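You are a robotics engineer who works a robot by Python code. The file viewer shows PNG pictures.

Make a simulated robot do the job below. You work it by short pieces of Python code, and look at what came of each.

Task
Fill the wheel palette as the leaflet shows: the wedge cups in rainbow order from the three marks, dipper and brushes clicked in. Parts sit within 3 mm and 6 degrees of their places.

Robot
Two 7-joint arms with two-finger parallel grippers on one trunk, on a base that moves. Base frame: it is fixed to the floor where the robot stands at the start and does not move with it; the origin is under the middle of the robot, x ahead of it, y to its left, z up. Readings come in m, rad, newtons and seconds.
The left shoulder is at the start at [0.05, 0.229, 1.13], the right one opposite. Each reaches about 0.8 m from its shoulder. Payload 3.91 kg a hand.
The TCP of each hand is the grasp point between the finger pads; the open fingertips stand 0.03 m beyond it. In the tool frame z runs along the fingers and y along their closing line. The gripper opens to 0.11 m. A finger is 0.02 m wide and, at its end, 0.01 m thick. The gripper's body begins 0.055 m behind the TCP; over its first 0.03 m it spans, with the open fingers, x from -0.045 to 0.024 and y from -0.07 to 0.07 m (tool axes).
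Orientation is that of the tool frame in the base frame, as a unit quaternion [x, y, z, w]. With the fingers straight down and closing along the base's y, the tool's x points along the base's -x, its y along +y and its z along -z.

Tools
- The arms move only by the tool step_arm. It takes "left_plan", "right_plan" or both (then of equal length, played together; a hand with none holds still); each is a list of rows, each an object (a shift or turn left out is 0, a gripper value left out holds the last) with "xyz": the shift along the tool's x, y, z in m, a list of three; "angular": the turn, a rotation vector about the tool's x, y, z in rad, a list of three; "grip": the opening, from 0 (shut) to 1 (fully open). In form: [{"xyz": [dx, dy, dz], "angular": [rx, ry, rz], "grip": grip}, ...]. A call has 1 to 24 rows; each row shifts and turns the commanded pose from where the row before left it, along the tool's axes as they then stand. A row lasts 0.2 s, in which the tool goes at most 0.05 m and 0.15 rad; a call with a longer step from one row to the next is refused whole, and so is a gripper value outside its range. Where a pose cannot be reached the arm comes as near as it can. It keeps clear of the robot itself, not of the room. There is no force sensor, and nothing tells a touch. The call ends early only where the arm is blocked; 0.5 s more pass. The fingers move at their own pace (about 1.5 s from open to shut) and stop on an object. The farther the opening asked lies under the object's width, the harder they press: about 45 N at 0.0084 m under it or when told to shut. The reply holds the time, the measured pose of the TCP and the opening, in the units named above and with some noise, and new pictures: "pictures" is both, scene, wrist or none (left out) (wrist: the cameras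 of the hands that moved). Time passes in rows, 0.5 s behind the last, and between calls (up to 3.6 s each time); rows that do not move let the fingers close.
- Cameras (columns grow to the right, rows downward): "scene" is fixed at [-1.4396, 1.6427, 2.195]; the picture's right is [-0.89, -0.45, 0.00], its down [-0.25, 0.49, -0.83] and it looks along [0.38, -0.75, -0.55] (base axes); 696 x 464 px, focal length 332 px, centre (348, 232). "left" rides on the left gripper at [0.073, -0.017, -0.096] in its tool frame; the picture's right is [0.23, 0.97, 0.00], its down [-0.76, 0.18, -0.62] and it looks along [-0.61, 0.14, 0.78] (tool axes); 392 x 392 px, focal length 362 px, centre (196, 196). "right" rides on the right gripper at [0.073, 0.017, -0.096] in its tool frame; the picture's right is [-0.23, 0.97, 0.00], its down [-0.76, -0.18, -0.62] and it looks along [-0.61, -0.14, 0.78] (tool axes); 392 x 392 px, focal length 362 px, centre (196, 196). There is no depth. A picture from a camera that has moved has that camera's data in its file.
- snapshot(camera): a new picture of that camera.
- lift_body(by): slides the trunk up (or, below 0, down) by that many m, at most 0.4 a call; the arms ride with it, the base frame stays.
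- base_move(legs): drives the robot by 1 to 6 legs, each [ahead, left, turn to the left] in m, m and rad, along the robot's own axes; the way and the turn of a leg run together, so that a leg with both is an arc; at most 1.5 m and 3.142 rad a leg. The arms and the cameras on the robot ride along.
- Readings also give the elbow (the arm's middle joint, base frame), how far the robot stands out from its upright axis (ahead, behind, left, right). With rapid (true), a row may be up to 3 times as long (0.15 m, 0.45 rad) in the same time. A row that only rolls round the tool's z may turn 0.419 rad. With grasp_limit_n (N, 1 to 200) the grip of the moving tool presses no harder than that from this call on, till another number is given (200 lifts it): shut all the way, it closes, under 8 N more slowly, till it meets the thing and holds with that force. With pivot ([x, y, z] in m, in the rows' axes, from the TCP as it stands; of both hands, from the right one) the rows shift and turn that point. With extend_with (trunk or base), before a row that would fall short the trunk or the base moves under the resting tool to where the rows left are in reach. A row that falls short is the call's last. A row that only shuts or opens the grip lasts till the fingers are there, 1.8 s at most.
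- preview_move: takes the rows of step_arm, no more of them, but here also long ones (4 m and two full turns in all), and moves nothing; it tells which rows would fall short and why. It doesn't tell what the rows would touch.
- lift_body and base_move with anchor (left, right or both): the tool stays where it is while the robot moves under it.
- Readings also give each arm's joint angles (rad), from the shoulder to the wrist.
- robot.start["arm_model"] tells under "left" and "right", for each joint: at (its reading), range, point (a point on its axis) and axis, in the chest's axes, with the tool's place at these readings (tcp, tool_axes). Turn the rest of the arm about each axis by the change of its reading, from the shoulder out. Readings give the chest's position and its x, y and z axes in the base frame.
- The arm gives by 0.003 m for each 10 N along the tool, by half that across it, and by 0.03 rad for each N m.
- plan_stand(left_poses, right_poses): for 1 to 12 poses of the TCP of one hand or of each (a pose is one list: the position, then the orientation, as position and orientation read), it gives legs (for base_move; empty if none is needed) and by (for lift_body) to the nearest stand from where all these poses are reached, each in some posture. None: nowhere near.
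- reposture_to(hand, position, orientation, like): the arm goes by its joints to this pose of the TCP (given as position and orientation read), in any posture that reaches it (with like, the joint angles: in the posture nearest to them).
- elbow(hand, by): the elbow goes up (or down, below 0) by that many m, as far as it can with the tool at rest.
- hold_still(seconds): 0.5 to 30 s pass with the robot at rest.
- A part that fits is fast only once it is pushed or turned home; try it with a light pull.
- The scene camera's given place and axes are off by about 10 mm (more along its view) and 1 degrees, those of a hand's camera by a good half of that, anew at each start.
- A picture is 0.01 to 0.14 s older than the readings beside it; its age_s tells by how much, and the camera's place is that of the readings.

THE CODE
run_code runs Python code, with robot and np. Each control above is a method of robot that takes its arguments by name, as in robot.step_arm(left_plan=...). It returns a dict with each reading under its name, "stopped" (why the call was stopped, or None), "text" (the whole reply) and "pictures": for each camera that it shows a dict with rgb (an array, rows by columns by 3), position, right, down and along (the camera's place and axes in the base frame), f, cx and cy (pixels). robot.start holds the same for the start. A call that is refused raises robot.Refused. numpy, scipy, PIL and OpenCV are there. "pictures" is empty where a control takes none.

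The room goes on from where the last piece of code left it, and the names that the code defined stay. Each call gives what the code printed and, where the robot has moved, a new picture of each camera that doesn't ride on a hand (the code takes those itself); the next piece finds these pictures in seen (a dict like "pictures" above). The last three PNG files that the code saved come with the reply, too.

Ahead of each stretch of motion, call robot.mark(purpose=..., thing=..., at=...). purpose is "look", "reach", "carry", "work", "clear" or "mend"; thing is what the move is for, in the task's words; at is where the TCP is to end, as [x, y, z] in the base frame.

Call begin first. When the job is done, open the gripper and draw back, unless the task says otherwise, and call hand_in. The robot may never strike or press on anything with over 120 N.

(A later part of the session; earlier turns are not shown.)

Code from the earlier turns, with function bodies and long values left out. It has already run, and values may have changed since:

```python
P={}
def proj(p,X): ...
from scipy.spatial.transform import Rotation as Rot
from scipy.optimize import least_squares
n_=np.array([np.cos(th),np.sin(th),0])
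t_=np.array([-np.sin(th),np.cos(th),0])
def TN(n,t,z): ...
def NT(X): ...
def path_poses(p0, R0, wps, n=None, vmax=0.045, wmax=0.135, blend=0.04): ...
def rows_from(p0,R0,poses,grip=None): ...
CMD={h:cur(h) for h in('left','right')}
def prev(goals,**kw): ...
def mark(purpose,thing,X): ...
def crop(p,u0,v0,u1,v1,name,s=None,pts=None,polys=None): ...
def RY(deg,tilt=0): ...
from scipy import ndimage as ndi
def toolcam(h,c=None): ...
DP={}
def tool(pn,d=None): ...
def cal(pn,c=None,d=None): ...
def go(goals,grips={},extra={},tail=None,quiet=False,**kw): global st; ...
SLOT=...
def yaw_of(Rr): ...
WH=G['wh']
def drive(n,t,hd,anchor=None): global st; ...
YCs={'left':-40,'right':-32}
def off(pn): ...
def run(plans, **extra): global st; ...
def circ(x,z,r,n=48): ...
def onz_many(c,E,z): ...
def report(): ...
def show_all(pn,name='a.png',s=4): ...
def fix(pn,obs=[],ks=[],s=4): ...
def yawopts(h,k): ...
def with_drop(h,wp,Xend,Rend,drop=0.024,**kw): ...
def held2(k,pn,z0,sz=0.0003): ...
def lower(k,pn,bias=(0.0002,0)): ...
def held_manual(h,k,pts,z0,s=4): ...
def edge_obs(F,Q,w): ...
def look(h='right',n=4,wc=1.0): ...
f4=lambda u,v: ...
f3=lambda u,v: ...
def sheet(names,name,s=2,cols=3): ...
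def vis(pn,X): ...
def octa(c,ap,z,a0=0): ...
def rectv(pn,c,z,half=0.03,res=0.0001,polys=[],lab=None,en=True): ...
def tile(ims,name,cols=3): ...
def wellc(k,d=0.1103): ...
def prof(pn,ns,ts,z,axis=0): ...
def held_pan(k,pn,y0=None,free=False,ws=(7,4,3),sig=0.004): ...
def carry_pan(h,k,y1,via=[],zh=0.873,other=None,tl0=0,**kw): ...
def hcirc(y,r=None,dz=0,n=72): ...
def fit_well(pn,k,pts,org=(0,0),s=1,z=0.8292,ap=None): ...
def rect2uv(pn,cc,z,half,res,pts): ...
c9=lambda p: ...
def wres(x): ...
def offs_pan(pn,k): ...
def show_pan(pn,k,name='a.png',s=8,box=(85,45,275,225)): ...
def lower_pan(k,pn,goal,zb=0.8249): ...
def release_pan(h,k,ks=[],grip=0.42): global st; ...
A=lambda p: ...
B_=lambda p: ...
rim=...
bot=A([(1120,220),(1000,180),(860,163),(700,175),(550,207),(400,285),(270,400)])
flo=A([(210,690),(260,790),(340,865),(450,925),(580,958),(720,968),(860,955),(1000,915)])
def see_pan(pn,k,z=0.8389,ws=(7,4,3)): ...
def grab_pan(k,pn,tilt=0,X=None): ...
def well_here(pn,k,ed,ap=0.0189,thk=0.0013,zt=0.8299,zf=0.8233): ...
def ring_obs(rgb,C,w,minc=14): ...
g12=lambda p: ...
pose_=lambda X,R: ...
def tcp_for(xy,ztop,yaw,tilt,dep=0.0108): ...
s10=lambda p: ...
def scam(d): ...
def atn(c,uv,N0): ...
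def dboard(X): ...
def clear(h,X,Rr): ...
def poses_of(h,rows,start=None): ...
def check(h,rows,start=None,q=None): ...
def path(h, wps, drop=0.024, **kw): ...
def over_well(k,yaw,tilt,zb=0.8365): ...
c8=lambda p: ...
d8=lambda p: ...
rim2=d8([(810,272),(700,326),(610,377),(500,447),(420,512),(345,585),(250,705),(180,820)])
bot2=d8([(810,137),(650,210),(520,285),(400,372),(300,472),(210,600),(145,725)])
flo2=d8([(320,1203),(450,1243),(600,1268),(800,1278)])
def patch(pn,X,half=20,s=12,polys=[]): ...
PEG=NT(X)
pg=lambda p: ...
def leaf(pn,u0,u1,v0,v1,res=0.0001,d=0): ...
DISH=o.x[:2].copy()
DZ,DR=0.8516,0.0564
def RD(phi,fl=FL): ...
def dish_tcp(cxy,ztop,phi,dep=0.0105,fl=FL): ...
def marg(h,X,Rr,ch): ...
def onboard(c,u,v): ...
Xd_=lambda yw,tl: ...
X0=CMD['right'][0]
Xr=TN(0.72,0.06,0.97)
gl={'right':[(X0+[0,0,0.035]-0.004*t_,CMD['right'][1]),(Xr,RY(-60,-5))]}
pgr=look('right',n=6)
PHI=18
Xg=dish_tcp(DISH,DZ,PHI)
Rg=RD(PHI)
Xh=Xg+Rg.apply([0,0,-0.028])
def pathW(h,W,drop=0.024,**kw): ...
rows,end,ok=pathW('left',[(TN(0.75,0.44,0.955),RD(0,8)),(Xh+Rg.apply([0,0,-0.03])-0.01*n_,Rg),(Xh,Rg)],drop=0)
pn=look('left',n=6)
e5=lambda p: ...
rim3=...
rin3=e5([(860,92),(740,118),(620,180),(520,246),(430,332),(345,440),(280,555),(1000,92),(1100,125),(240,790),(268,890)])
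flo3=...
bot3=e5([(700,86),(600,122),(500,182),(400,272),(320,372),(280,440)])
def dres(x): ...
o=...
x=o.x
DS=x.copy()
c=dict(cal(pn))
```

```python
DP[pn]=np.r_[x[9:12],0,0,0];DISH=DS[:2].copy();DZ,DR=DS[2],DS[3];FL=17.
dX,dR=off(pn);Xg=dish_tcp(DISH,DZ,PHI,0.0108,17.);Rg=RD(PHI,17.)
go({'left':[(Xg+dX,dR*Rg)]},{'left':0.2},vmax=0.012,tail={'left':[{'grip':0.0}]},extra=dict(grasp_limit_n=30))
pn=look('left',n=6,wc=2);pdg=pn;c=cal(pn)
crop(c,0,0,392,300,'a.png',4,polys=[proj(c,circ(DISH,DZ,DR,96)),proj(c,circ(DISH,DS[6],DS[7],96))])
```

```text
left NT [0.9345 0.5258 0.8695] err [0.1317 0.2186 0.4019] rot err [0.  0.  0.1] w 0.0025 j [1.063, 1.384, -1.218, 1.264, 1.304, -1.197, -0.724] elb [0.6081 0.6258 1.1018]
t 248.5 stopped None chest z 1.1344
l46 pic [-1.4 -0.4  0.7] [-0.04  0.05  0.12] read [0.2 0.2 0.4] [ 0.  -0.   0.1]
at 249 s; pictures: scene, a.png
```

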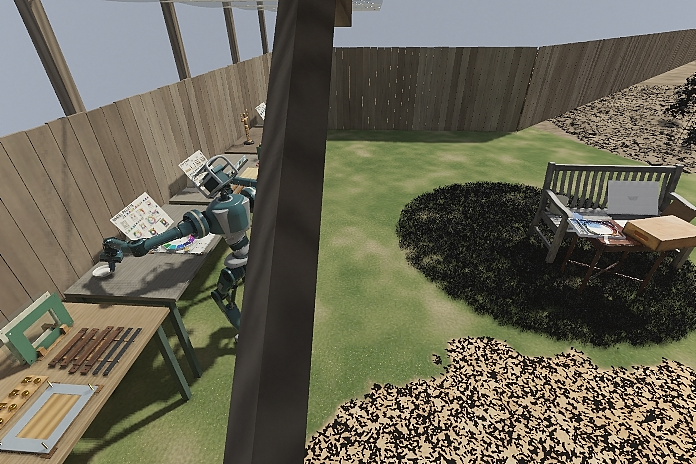

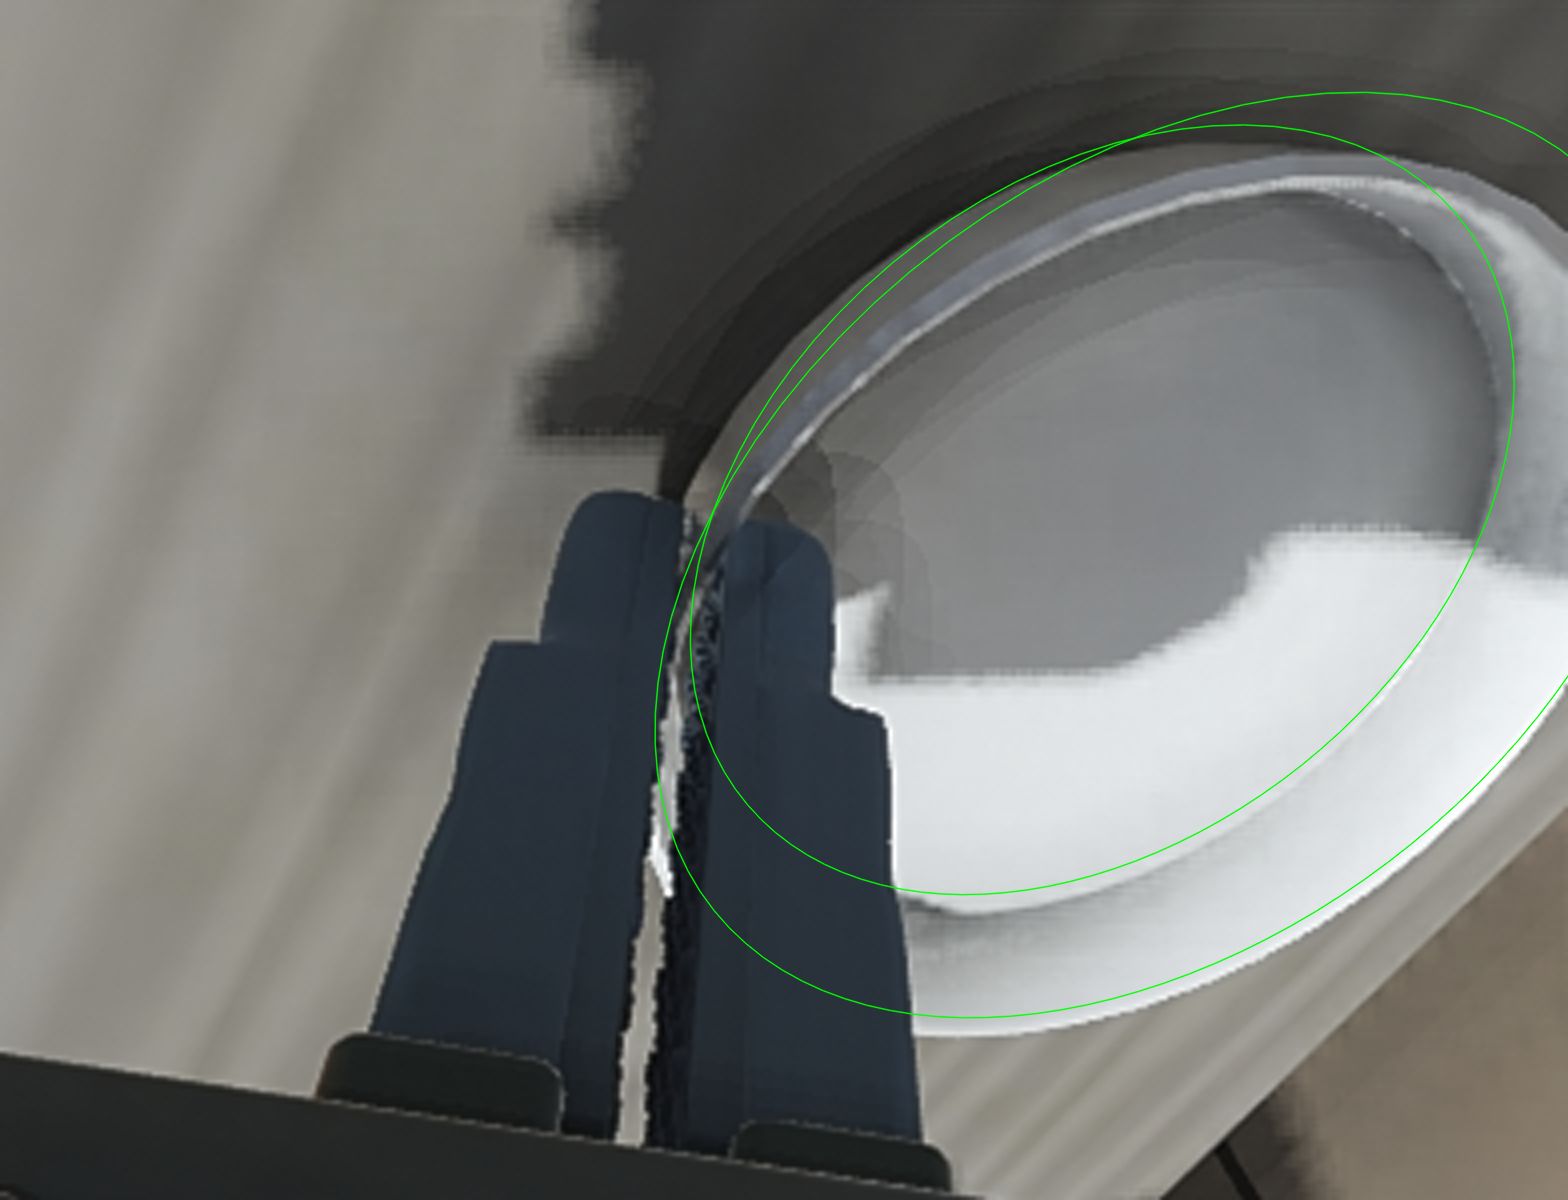

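```python
DC={'rim':(0,DS[3]),'bot':(DS[2]-DS[4],DS[5]),'flo':(DS[2]-DS[6],DS[7]),'rin':(0,DS[8])};DH=DS[2]-0.8207
def lathe_res(c,y,E,dz,r):
    Rh=Rot.from_rotvec([y[3],y[4],0]);nz=Rh.apply([0,0,1]);C=y[:3]+dz*nz
    D=c['along']+np.outer(E[:,0]-196,c['right'])/362+np.outer(E[:,1]-196,c['down'])/362
    W=c['position']+D*(((C-c['position'])@nz)/(D@nz))[:,None];rad=W-C;Wc=C+rad*(r/np.linalg.norm(rad,axis=1))[:,None]
    tg=np.cross(nz,rad);a=proj(c,Wc);b=proj(c,Wc+tg*1e-3)-a;b/=np.linalg.norm(b,axis=1)[:,None];d=E-a;return d[:,0]*b[:,1]-d[:,1]*b[:,0]
def fit_lathe(c,y0,obs,CC,pr=None):
    o=least_squares(lambda y:np.concatenate([lathe_res(c,y,E,*CC[k])/0.4 for k,E in obs]+([pr(y)] if pr else [])),y0,x_scale=0.001,loss='soft_l1')
    cov=np.linalg.inv(o.jac.T@o.jac);return o.x,np.median(np.abs(o.fun))*0.4,cov
def auto_edges(rgb,C,w,keep,pol=None,ming=5):
    g=ndi.gaussian_filter(rgb.astype(float).mean(2),0.5);out=[];ss=np.arange(-w,w+.01,0.2);m_=C.mean(0)
    for i in range(len(C)):
        if not keep(C[i]):continue
        d=C[(i+1)%len(C)]-C[i-1];d/=np.linalg.norm(d);nn=np.array([d[1],-d[0]])
        if nn@(C[i]-m_)<0:nn=-nn
        q=C[i]+ss[:,None]*nn
        if q.min()<2 or q.max()>390:continue
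        f=np.mean([ndi.map_coordinates(g,[q[:,1]+a*d[1]-.5,q[:,0]+a*d[0]-.5],order=3,prefilter=False) for a in(-1,0,1)],0);gr=np.gradient(f,0.2);gr=np.abs(gr) if pol is None else gr*pol
        k=np.argmax(gr)
        if gr[k]>ming and 0<k<len(ss)-1:out.append(C[i]+(ss[k]+0.1*(gr[k-1]-gr[k+1])/(gr[k-1]-2*gr[k]+gr[k+1]))*nn)
    return np.array(out).reshape(-1,2)
q4=lambda p:np.array(p)/4
obs=[('rim',q4([(1330,152),(1420,160),(1500,187),(1560,226),(1560,705),(1460,812),(1340,905),(1200,982),(1060,1025),(940,1036),(1200,170),(1060,215),(920,295),(820,388),(750,470),(650,860)])),
('flo',q4([(1330,197),(1410,237),(1470,305),(1500,400),(1490,490),(1470,560),(1410,660),(1310,760),(1170,858),(1060,900),(970,912)])),('bot',q4([(1200,143),(1100,158),(1000,193),(900,255),(800,340),(730,420),(690,480)]))]
tc=dict(toolcam('left'),rgb=P[pn]['rgb']);Xp,Rt=tool(pn);y0=np.r_[Rt.T@(TN(*DISH,DZ)-Xp),np.radians(17),0];print((y0[:3]*1000).round(2))
y,e,cov=fit_lathe(tc,y0,obs,DC);print((y[:3]*1000).round(2),np.degrees(y[3:]).round(2),e,np.sqrt(np.diag(cov)).round(4))
def dish_world(pn,y):
    Xp,Rt=tool(pn);nz=Rt@Rot.from_rotvec([y[3],y[4],0]).apply([0,0,1]);top=Rt@y[:3]+Xp;return NT(top),NT(top+DH*nz),np.degrees(NT(nz)[:2]).round(2)
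print(dish_world(pn,y));YD=y.copy()
crop(tc,130,20,392,290,'b.png',5,polys=[proj(tc,hcirc(y,DC[k][1],DC[k][0],96)) for k in('rim','flo','bot')])
```

```text
[ 0.8  52.32 35.04]
[-3.63 51.32 34.23] [16.27  1.44] 0.36401296584356 [0.0001 0.0001 0.0003 0.0031 0.0027]
(array([0.9912, 0.5406, 0.8516]), array([0.9913, 0.5414, 0.8212]), array([0.24, 1.47]))
at 249 s; pictures: b.png
```

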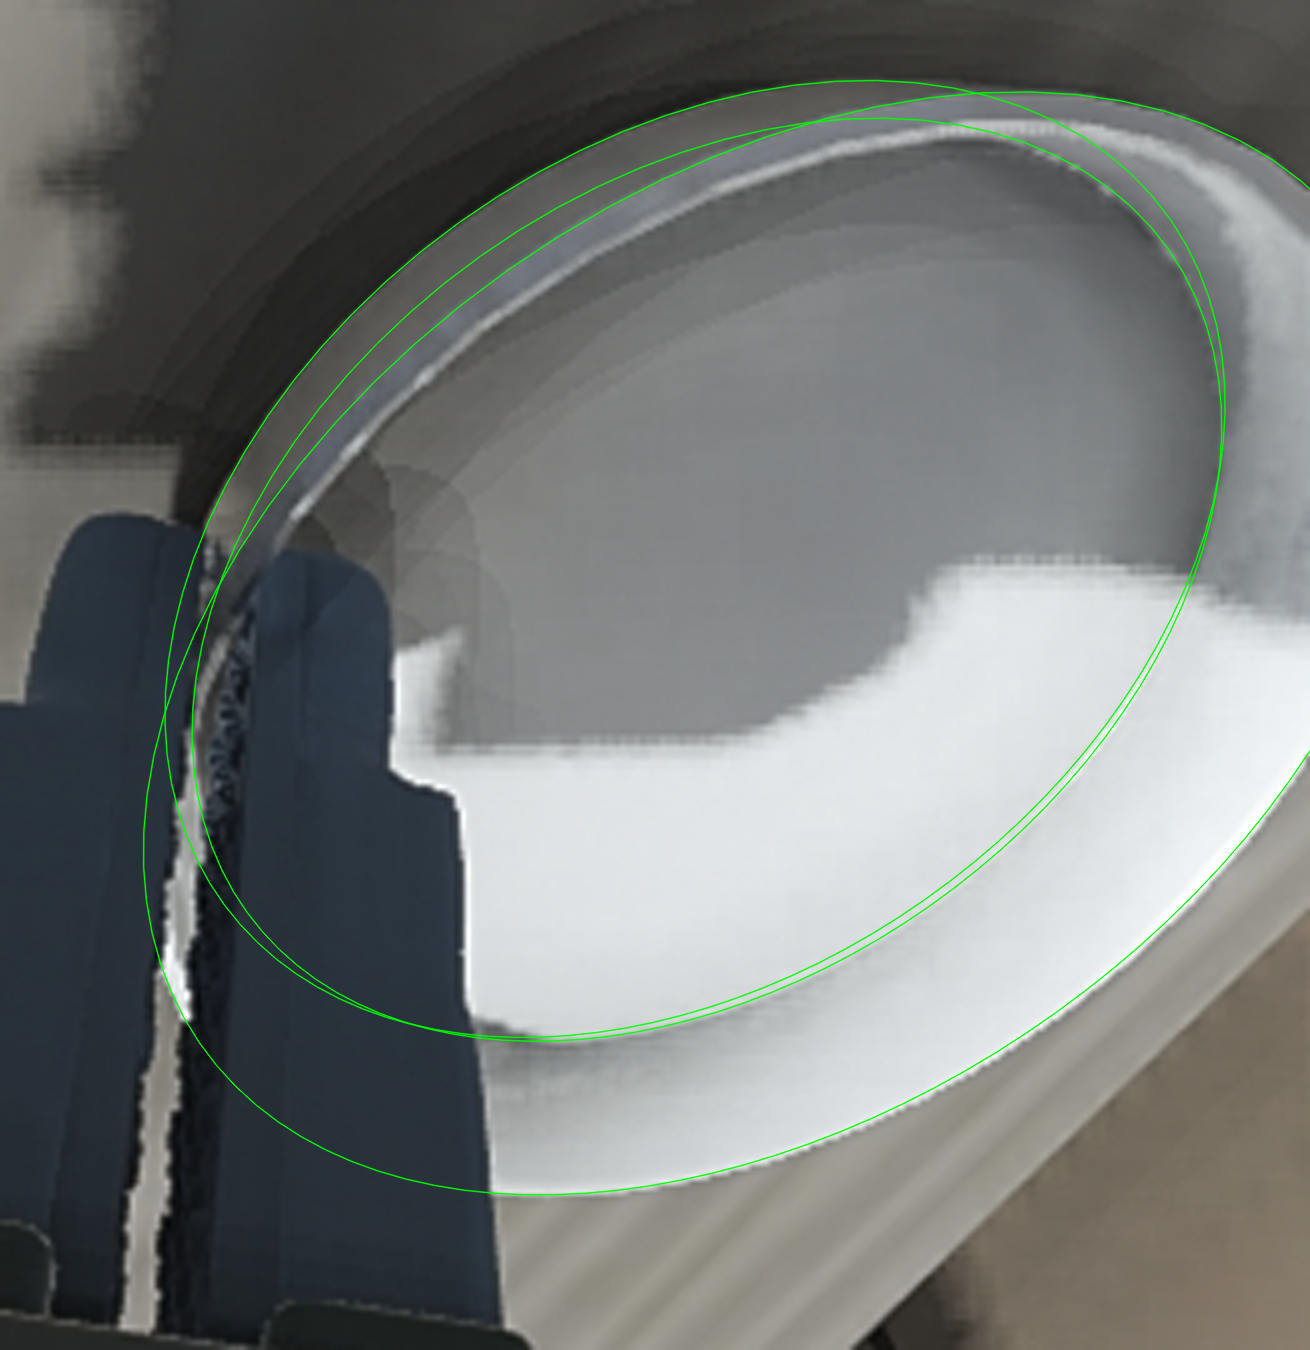

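```python
def dish_goal(y,phi,foot):
    Rh=Rot.from_rotvec([y[3],y[4],0]);Rg=RY(phi-90)*Rh.inv();return foot-Rg.apply(y[:3]+Rh.apply([0,0,DH])),Rg
PC=(PEG[:2]+WH[:2])/2
W=[dish_goal(YD,PHI,TN(0.988,0.541,0.865)),dish_goal(YD,5,TN(0.80,0.44,0.895)),dish_goal(YD,-13,TN(PC[0]+0.01,PC[1]+0.028,0.882)),dish_goal(YD,-15,TN(*PC,0.8365))]
rows,end,ok=pathW('left',W,drop=0.03,vmax=0.04)
dm=min(dboard(X+Rr.apply(hcirc(YD,DR))).min() for X,Rr in poses_of('left',rows));print('dish to leaflet',dm)
assert ok and dm>0.04
mark('carry','mixing dish',end[0]-[0,0,0.012]);run({'left':(rows,end)});YCs['left']=-105
pn=look('left',n=8);tc=dict(toolcam('left'),rgb=P[pn]['rgb'])
crop(tc,130,20,392,290,'b.png',5,polys=[proj(tc,hcirc(YD,DC[k][1],DC[k][0],96)) for k in('rim',)]);show_all(pn,'a.png')
```

```text
rows 18 leaflet 0.153 fence 0.153 forearm 0.179 joint margin 0.16 q [ 1.47  0.84 -1.7   2.22  1.1  -1.47  0.19]
every row is in reach
dish to leaflet 0.09402999292400953
left NT [0.6334 0.1757 0.8859] err [2.0556 0.8852 0.5982] rot err [-0.09  0.14  0.11] w 0.0025 j [1.159, 0.841, -1.351, 2.225, 1.016, -1.662, 0.087] elb [0.6749 0.4779 1.0452]
t 252.7 stopped None chest z 1.1311
l47 pic [ 0.8 -0.2 -1.1] [-0.07  0.2   0.18] read [2.2 0.  0.6] [-0.03  0.16  0.11]
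at 253 s; pictures: scene, b.png, a.png
```

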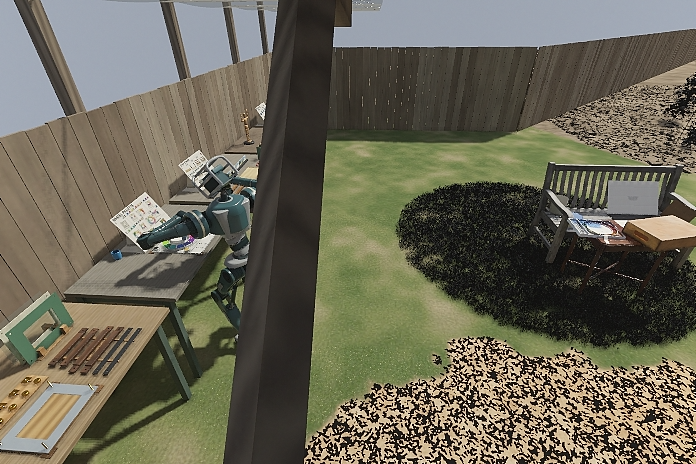

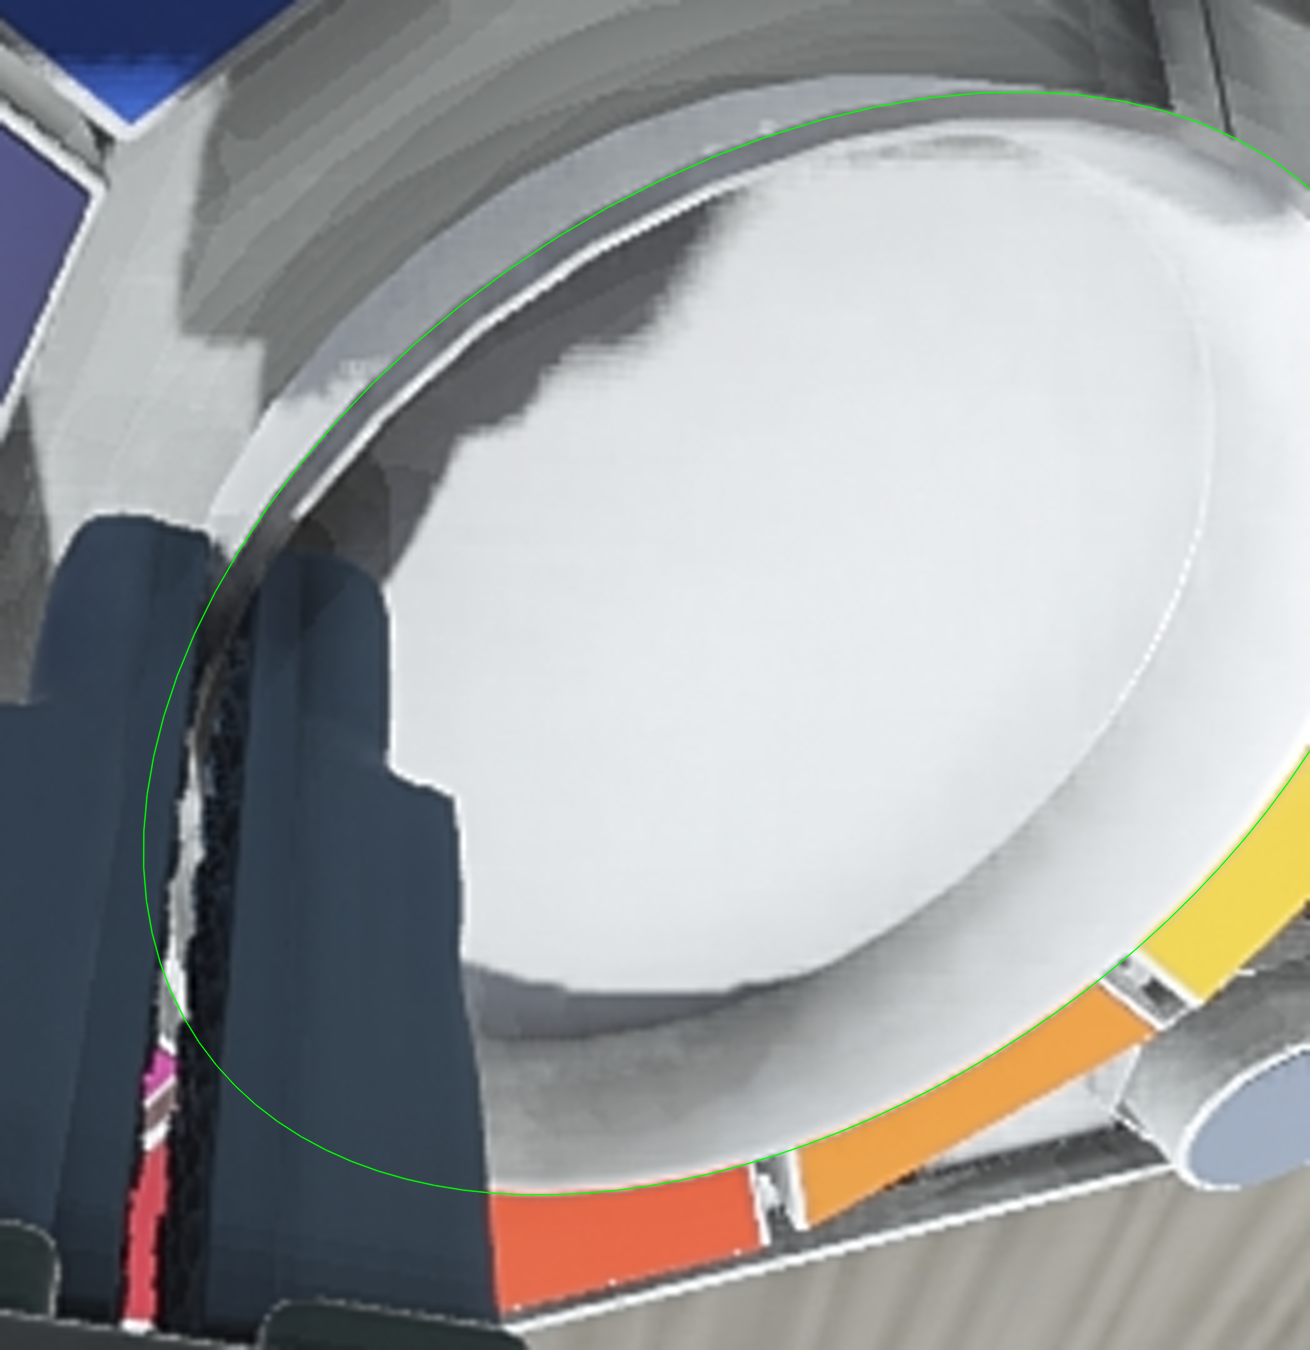

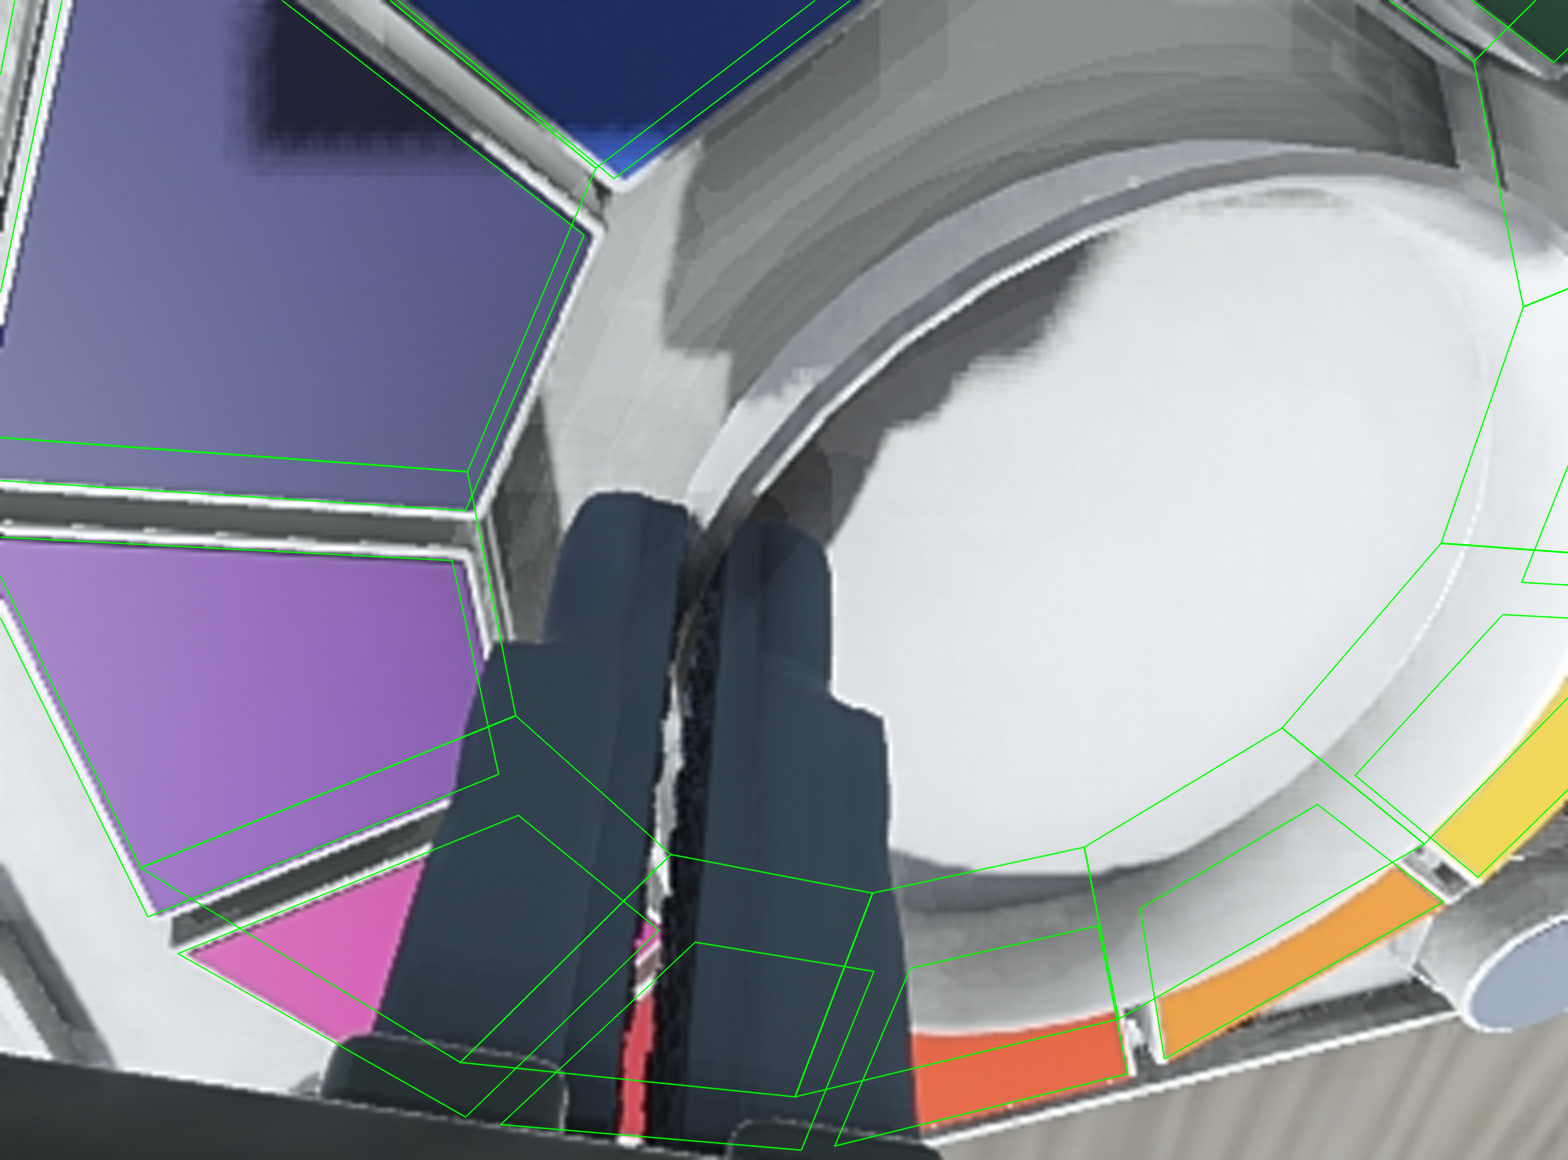

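```python
KD=[('navy',(250,350)),('purple',(250,680)),('magenta',(330,960)),('blue',(620,60)),('vermilion',(1020,1070)),('orange',(1290,965)),('amber',(1520,790))]
fix(pn,ks=KD)
def refit_dish(pn,y,show=True):
    tc=dict(toolcam('left'),rgb=P[pn]['rgb'])
    for w in(3,1.6):
        pj=lambda k:proj(tc,hcirc(y,DC[k][1],DC[k][0],120))
        obs=[('rim',auto_edges(tc['rgb'],pj('rim'),w,lambda q:(q[0]>232 and q[1]>170) or (190<q[0]<335 and q[1]<125),ming=4)),
             ('bot',auto_edges(tc['rgb'],pj('bot'),w,lambda q:175<q[0]<305 and q[1]<118,ming=4)),
             ('flo',auto_edges(tc['rgb'],pj('flo'),w,lambda q:q[0]>232 and q[1]>195,ming=2.5))]
        y,e,cov=fit_lathe(tc,y,obs,DC)
    print([len(E) for k,E in obs],(y[:3]*1000).round(2),np.degrees(y[3:]).round(2),'res',e.round(2),dish_world(pn,y))
    if show:crop(tc,130,20,392,290,'b.png',5,polys=[proj(tc,hcirc(y,DC[k][1],DC[k][0],96)) for k in('rim','bot')],pts=np.vstack([E for k,E in obs]))
    return y
y_g=refit_dish(pdg,YD,False);y=refit_dish(pn,YD)
print('manual',dish_world(pn,YD),PC)
show_all(pn,'a.png')
```

```text
Traceback (most recent call last):
  File "code141", line 2, in <module>
    fix(pn,ks=KD)
    ~~~^^^^^^^^^^
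  File "code62", line 10, in fix
    E=placed_edges(pn,k,w=8 if it==0 else 3.5,seed=sd)
  File "code60", line 5, in placed_edges
    c=cal(pn);x=G.get('q_'+k,slot(k));W=cuppts(x,G['zp'],G['sh'])
                             ~~~~^^^
  File "code29", line 9, in slot
    W=WH if W is None else W;a=W[2]+np.radians(SLOT[k]);return np.array([W[0]+RM*np.cos(a),W[1]+RM*np.sin(a),a])
                                               ~~~~^^^
KeyError: 'vermilion'
at 253 s; pictures: none, as the robot has not moved
```

```python
print(SLOT);VM=[k for k in SLOT if k.startswith('verm') or SLOT[k]%360==270][0]
KD=[('navy',(250,350)),('purple',(250,680)),('magenta',(330,960)),('blue',(620,60)),(VM,(1020,1070)),('orange',(1290,965)),('amber',(1520,790))]
fix(pn,ks=KD)
def refit_dish(pn,y,show=True):
    tc=dict(toolcam('left'),rgb=P[pn]['rgb'])
    for w in(3,1.6):
        pj=lambda k:proj(tc,hcirc(y,DC[k][1],DC[k][0],120))
        obs=[('rim',auto_edges(tc['rgb'],pj('rim'),w,lambda q:(q[0]>232 and q[1]>170) or (190<q[0]<335 and q[1]<125),ming=4)),
             ('bot',auto_edges(tc['rgb'],pj('bot'),w,lambda q:175<q[0]<305 and q[1]<118,ming=4)),
             ('flo',auto_edges(tc['rgb'],pj('flo'),w,lambda q:q[0]>232 and q[1]>195,ming=2.5))]
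        y,e,cov=fit_lathe(tc,y,obs,DC)
    print([len(E) for k,E in obs],(y[:3]*1000).round(2),np.degrees(y[3:]).round(2),'res',e.round(2),dish_world(pn,y))
    if show:crop(tc,130,20,392,290,'b.png',5,polys=[proj(tc,hcirc(y,DC[k][1],DC[k][0],96)) for k in('rim','bot')],pts=np.vstack([E for k,E in obs]))
    return y
y_g=refit_dish(pdg,YD,False);y=refit_dish(pn,YD)
print('manual',dish_world(pn,YD),PC)
show_all(pn,'a.png')
```

```text
{'yellow': 0, 'amber': -30, 'orange': -60, 'verm': -90, 'red': -120, 'magenta': -150, 'purple': 180, 'navy': 150, 'blue': 120, 'cyan': 90, 'green': 60, 'lime': 30}
pose fix [-0.71  0.15 -0.09] [0.08 0.18 0.11] res px [] edges [('navy', 24), ('purple', 24), ('magenta', 12), ('blue', 12), ('verm', 12), ('orange', 18), ('amber', 12)] 0.35
[52, 23, 21] [-3.59 51.34 34.04] [15.91  1.38] res 0.17 (array([0.9912, 0.5407, 0.8518]), array([0.9915, 0.5415, 0.8214]), array([0.6 , 1.52]))
[51, 22, 21] [-3.42 51.18 34.09] [16.59  1.32] res 0.15 (array([0.6871, 0.1569, 0.8665]), array([0.6868, 0.1569, 0.836 ]), array([-0.62,  0.07]))
manual (array([0.6872, 0.1566, 0.8664]), array([0.6871, 0.1567, 0.8359]), array([-0.28,  0.1 ])) [0.6869 0.1563]
at 253 s; pictures: b.png, a.png
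```

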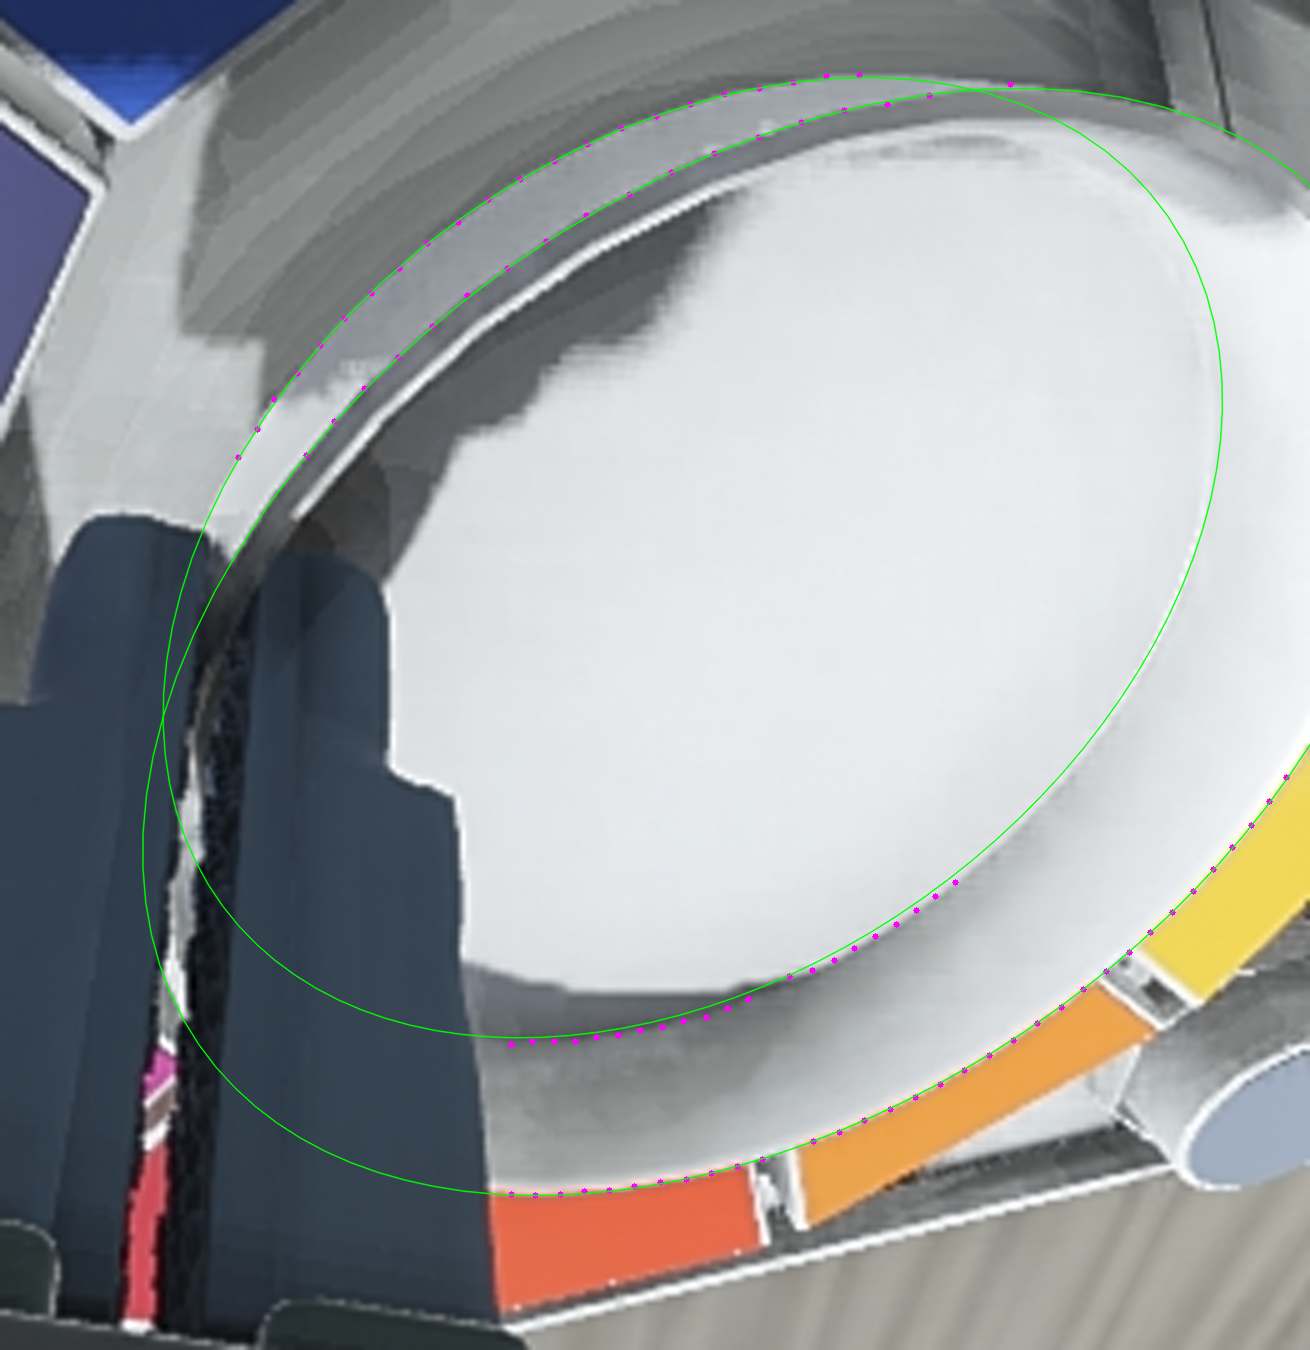

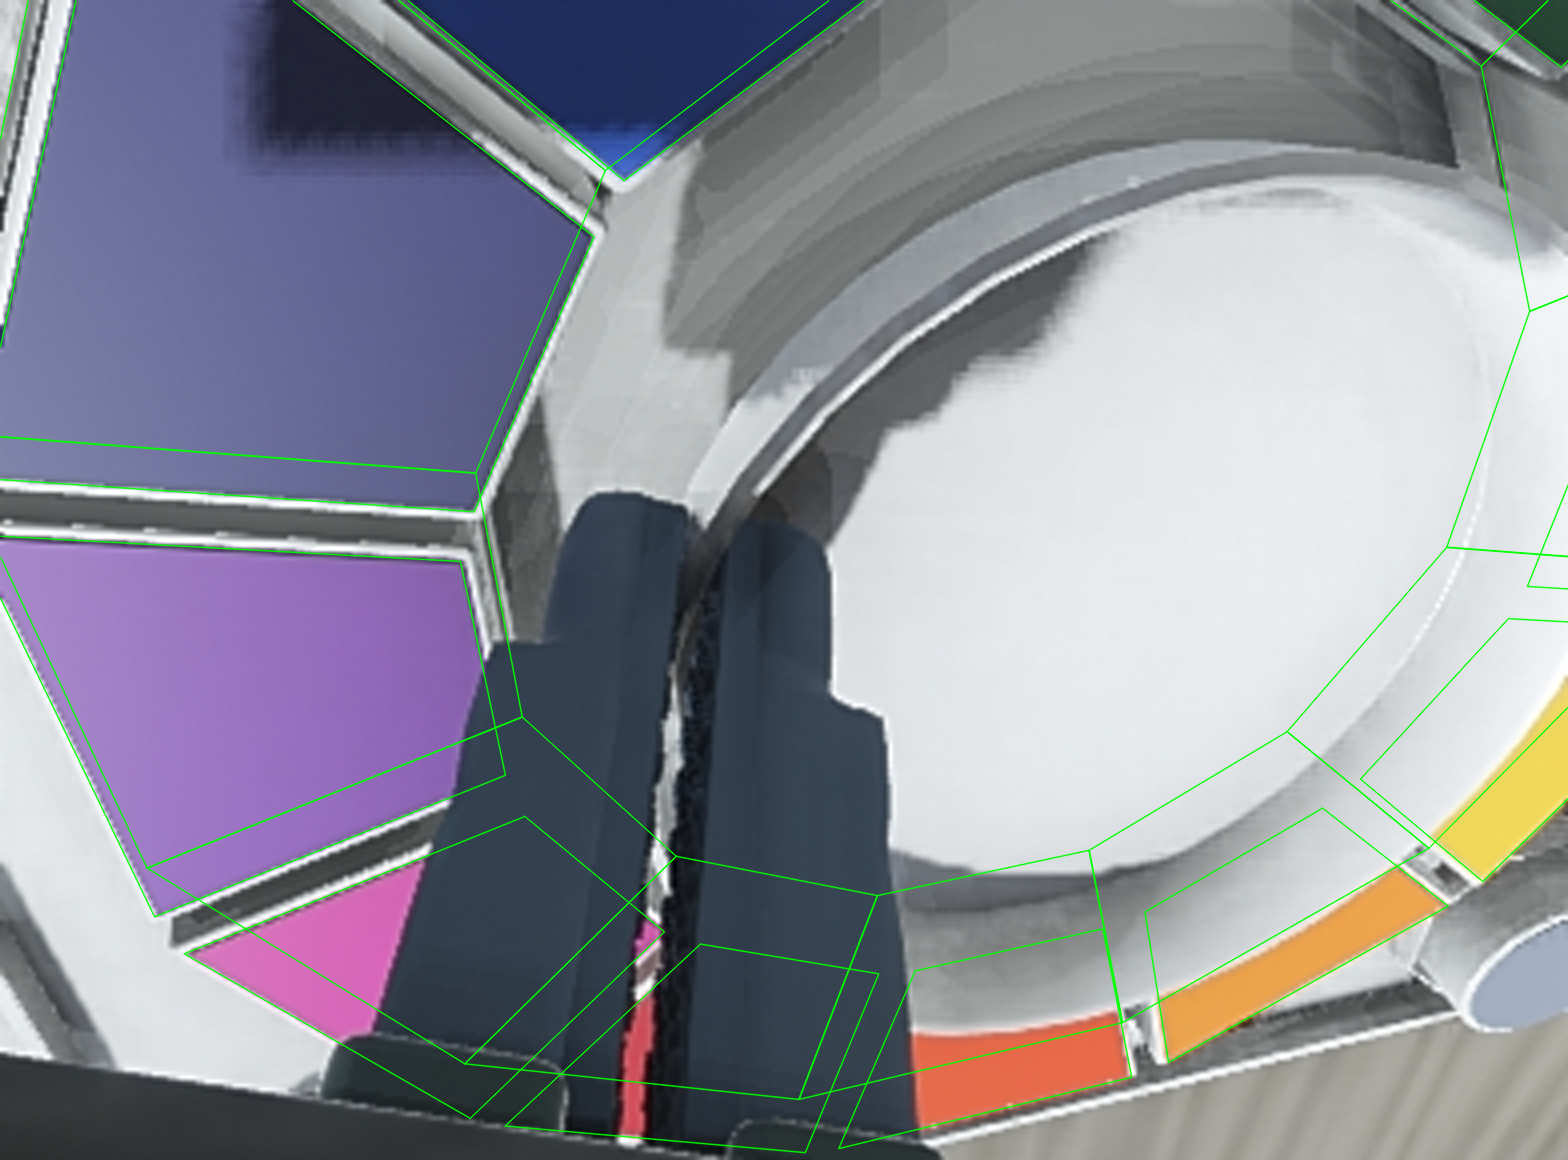

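```python
YD=y.copy();ft=dish_world(pn,y)[1];d=TN(*PC,0.8245)-TN(*ft);print(NT(d)*1000)
Xg=CMD['left'][0]+d;Rg=CMD['left'][1]
go({'left':[(Xg-[0,0,d[2]*0.85],Rg),(Xg,Rg)]},vmax=0.003,blend=0)
pn=look('left',n=8,wc=3);crop(P[pn],0,0,392,300,'a.png',4)
tc=dict(toolcam('left'),rgb=P[pn]['rgb']);crop(tc,130,20,392,290,'b.png',5,polys=[proj(tc,hcirc(YD,DC[k][1],DC[k][0],96)) for k in('rim','bot')])
```

```text
[  0.1675  -0.6264 -11.5375]
left NT [0.6326 0.1749 0.8733] err [ 0.3068 -0.0266 -0.3013] rot err [ 0.18 -0.26  0.19] w 0.0025 j [1.138, 0.836, -1.37, 2.217, 0.977, -1.644, 0.087] elb [0.6746 0.4805 1.0408]
t 253.8 stopped None chest z 1.1312
l48 pic [-2.  -0.9 -0.3] [-0.01 -0.18  0.11] read [ 0.3 -0.1 -0.3] [ 0.07 -0.31  0.19]
at 254 s; pictures: scene, a.png, b.png
```

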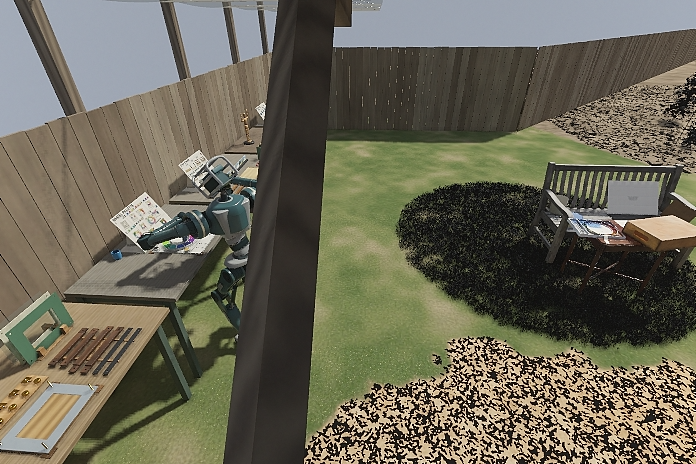

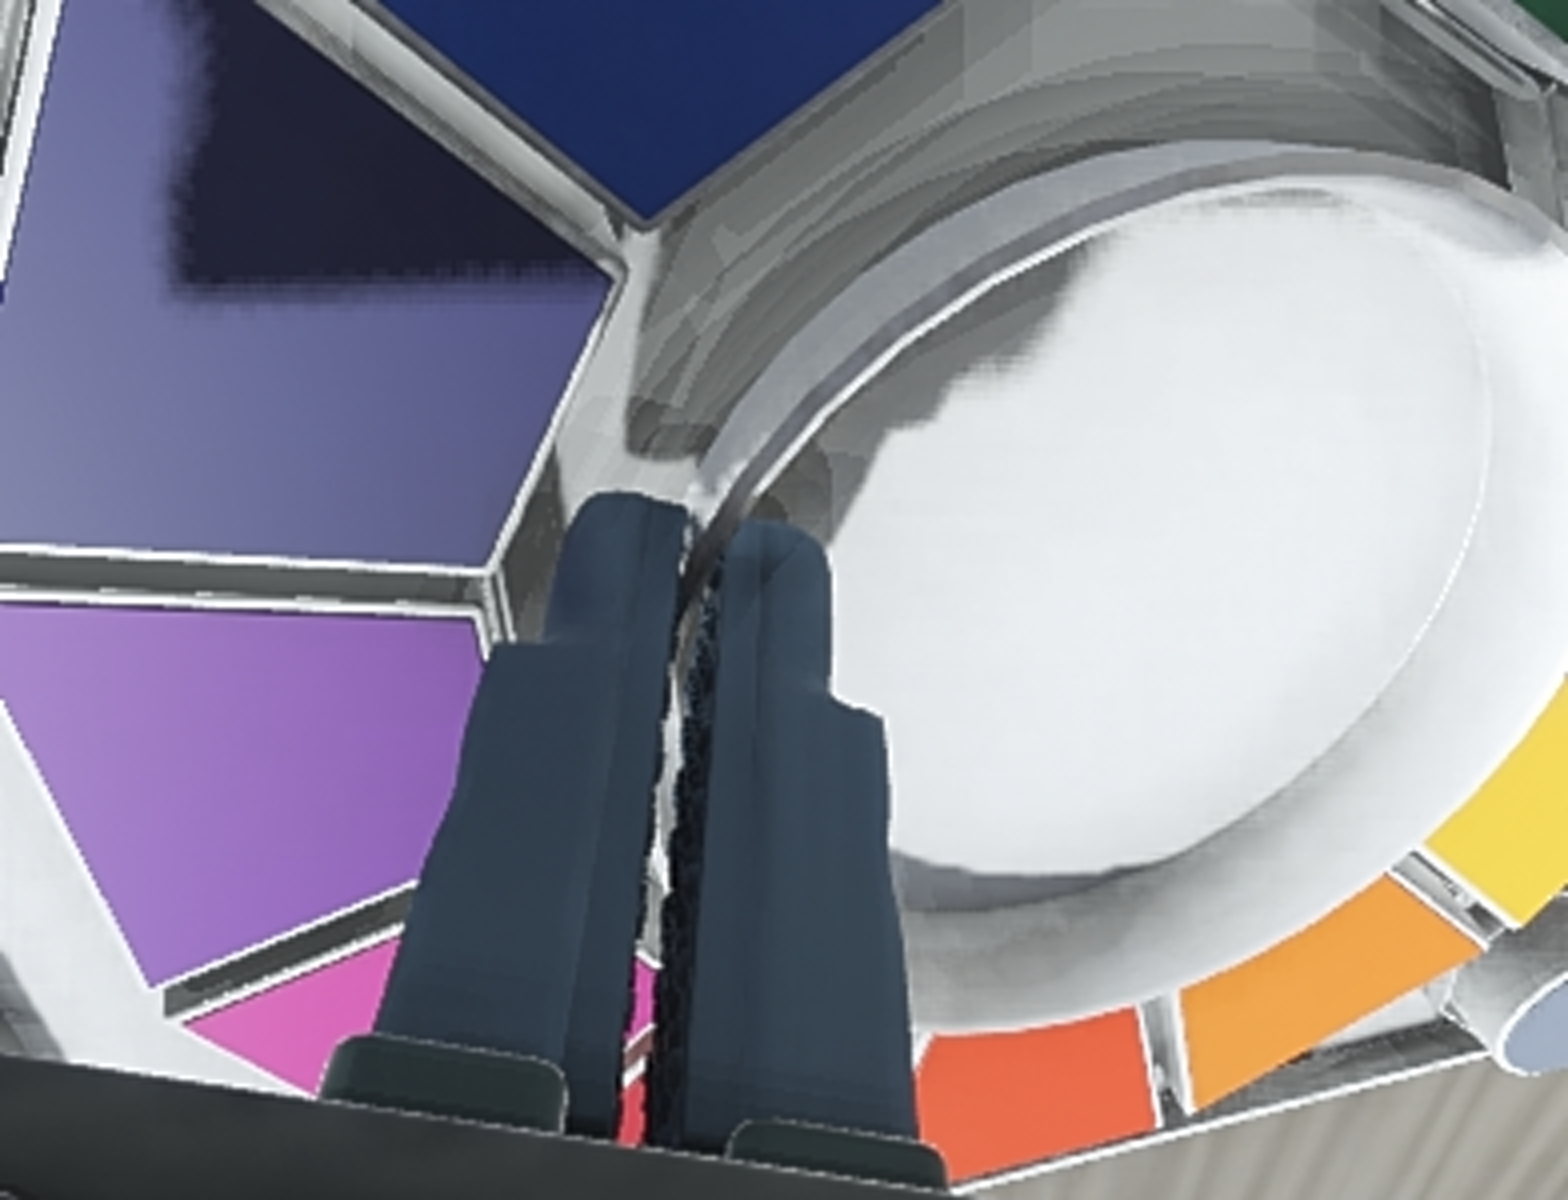

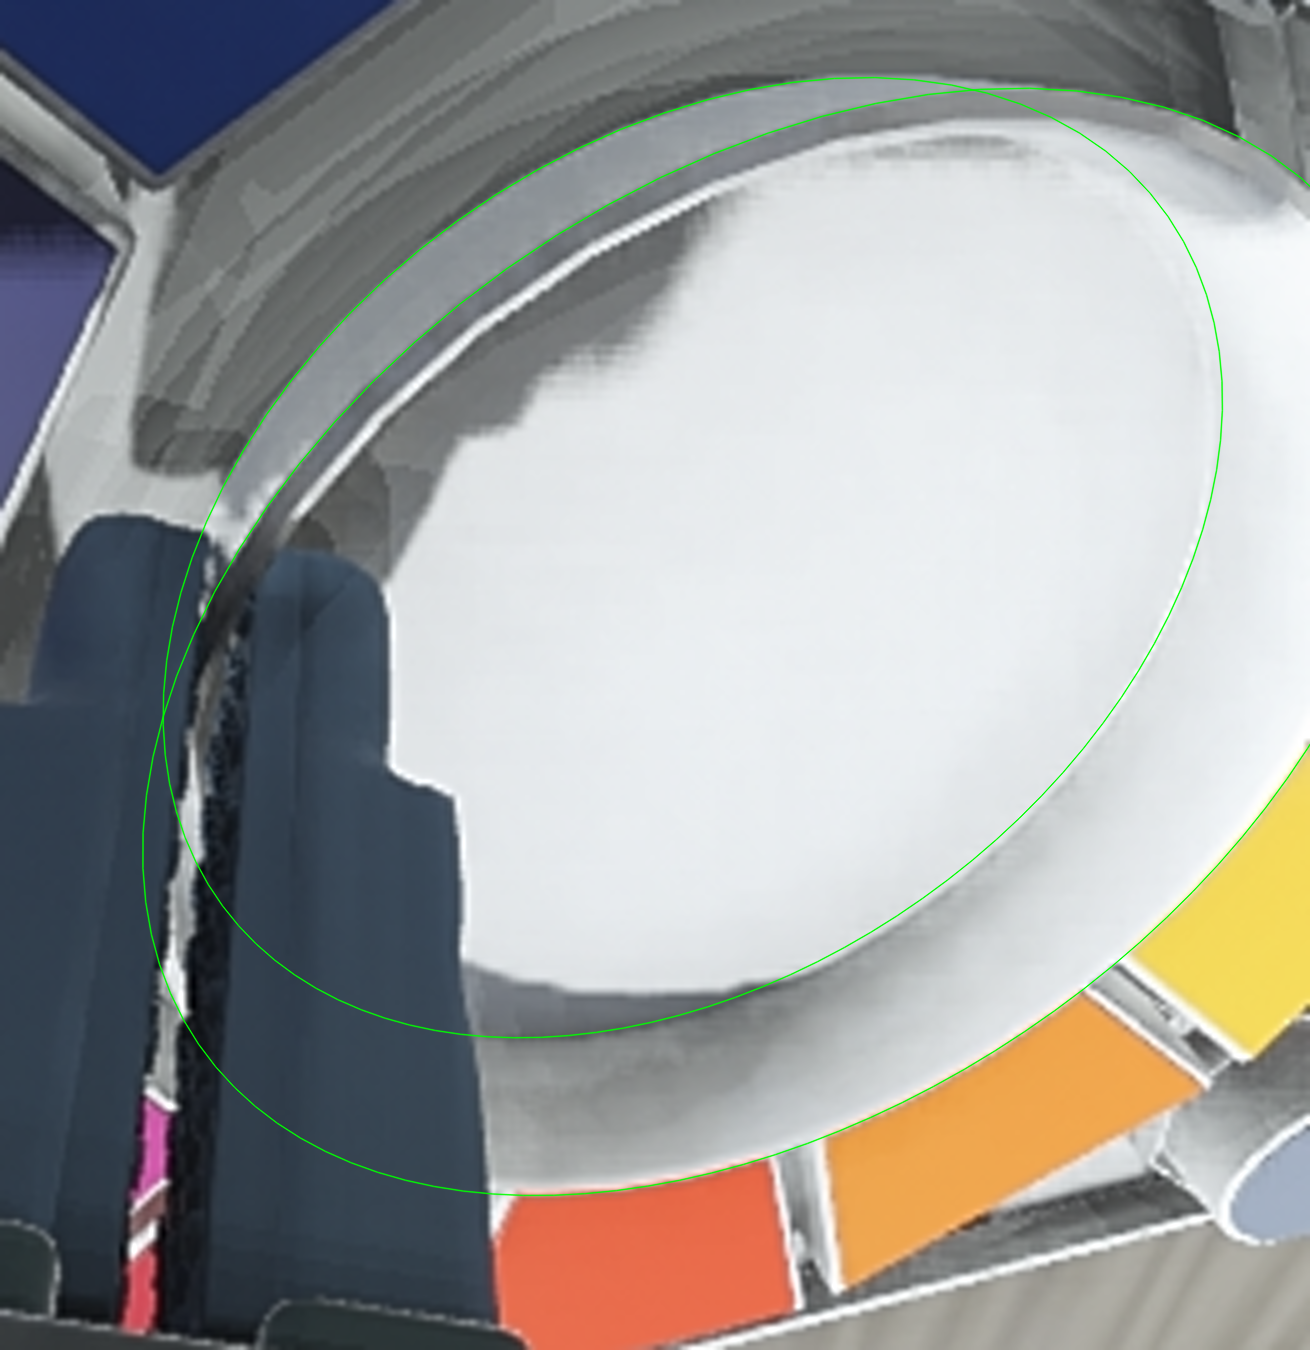

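```python
KD=[('navy',(250,450)),('purple',(250,740)),('magenta',(320,1020)),('blue',(660,80)),(VM,(1040,1090)),('orange',(1310,990)),('amber',(1520,820))]
fix(pn,ks=KD);y=refit_dish(pn,YD,False)
tile([leaf('r2',0.11,0.21,0.09,0.17,0.00014),leaf('r2',0.21,0.31,0.09,0.17,0.00014),leaf('r2',0.31,0.41,0.09,0.17,0.00014),leaf('r2',0.21,0.31,0.18,0.26,0.00014)],'a.png',2)
```

```text
pose fix [-0.69  0.23  0.35] [0.17 0.09 0.18] res px [] edges [('navy', 24), ('purple', 24), ('magenta', 12), ('blue', 12), ('verm', 18), ('orange', 18), ('amber', 6)] 0.36
[51, 22, 21] [-3.42 51.19 34.14] [16.61  1.28] res 0.15 (array([0.6871, 0.1562, 0.8555]), array([0.6869, 0.1563, 0.8251]), array([-0.28,  0.13]))
at 254 s; pictures: a.png
```

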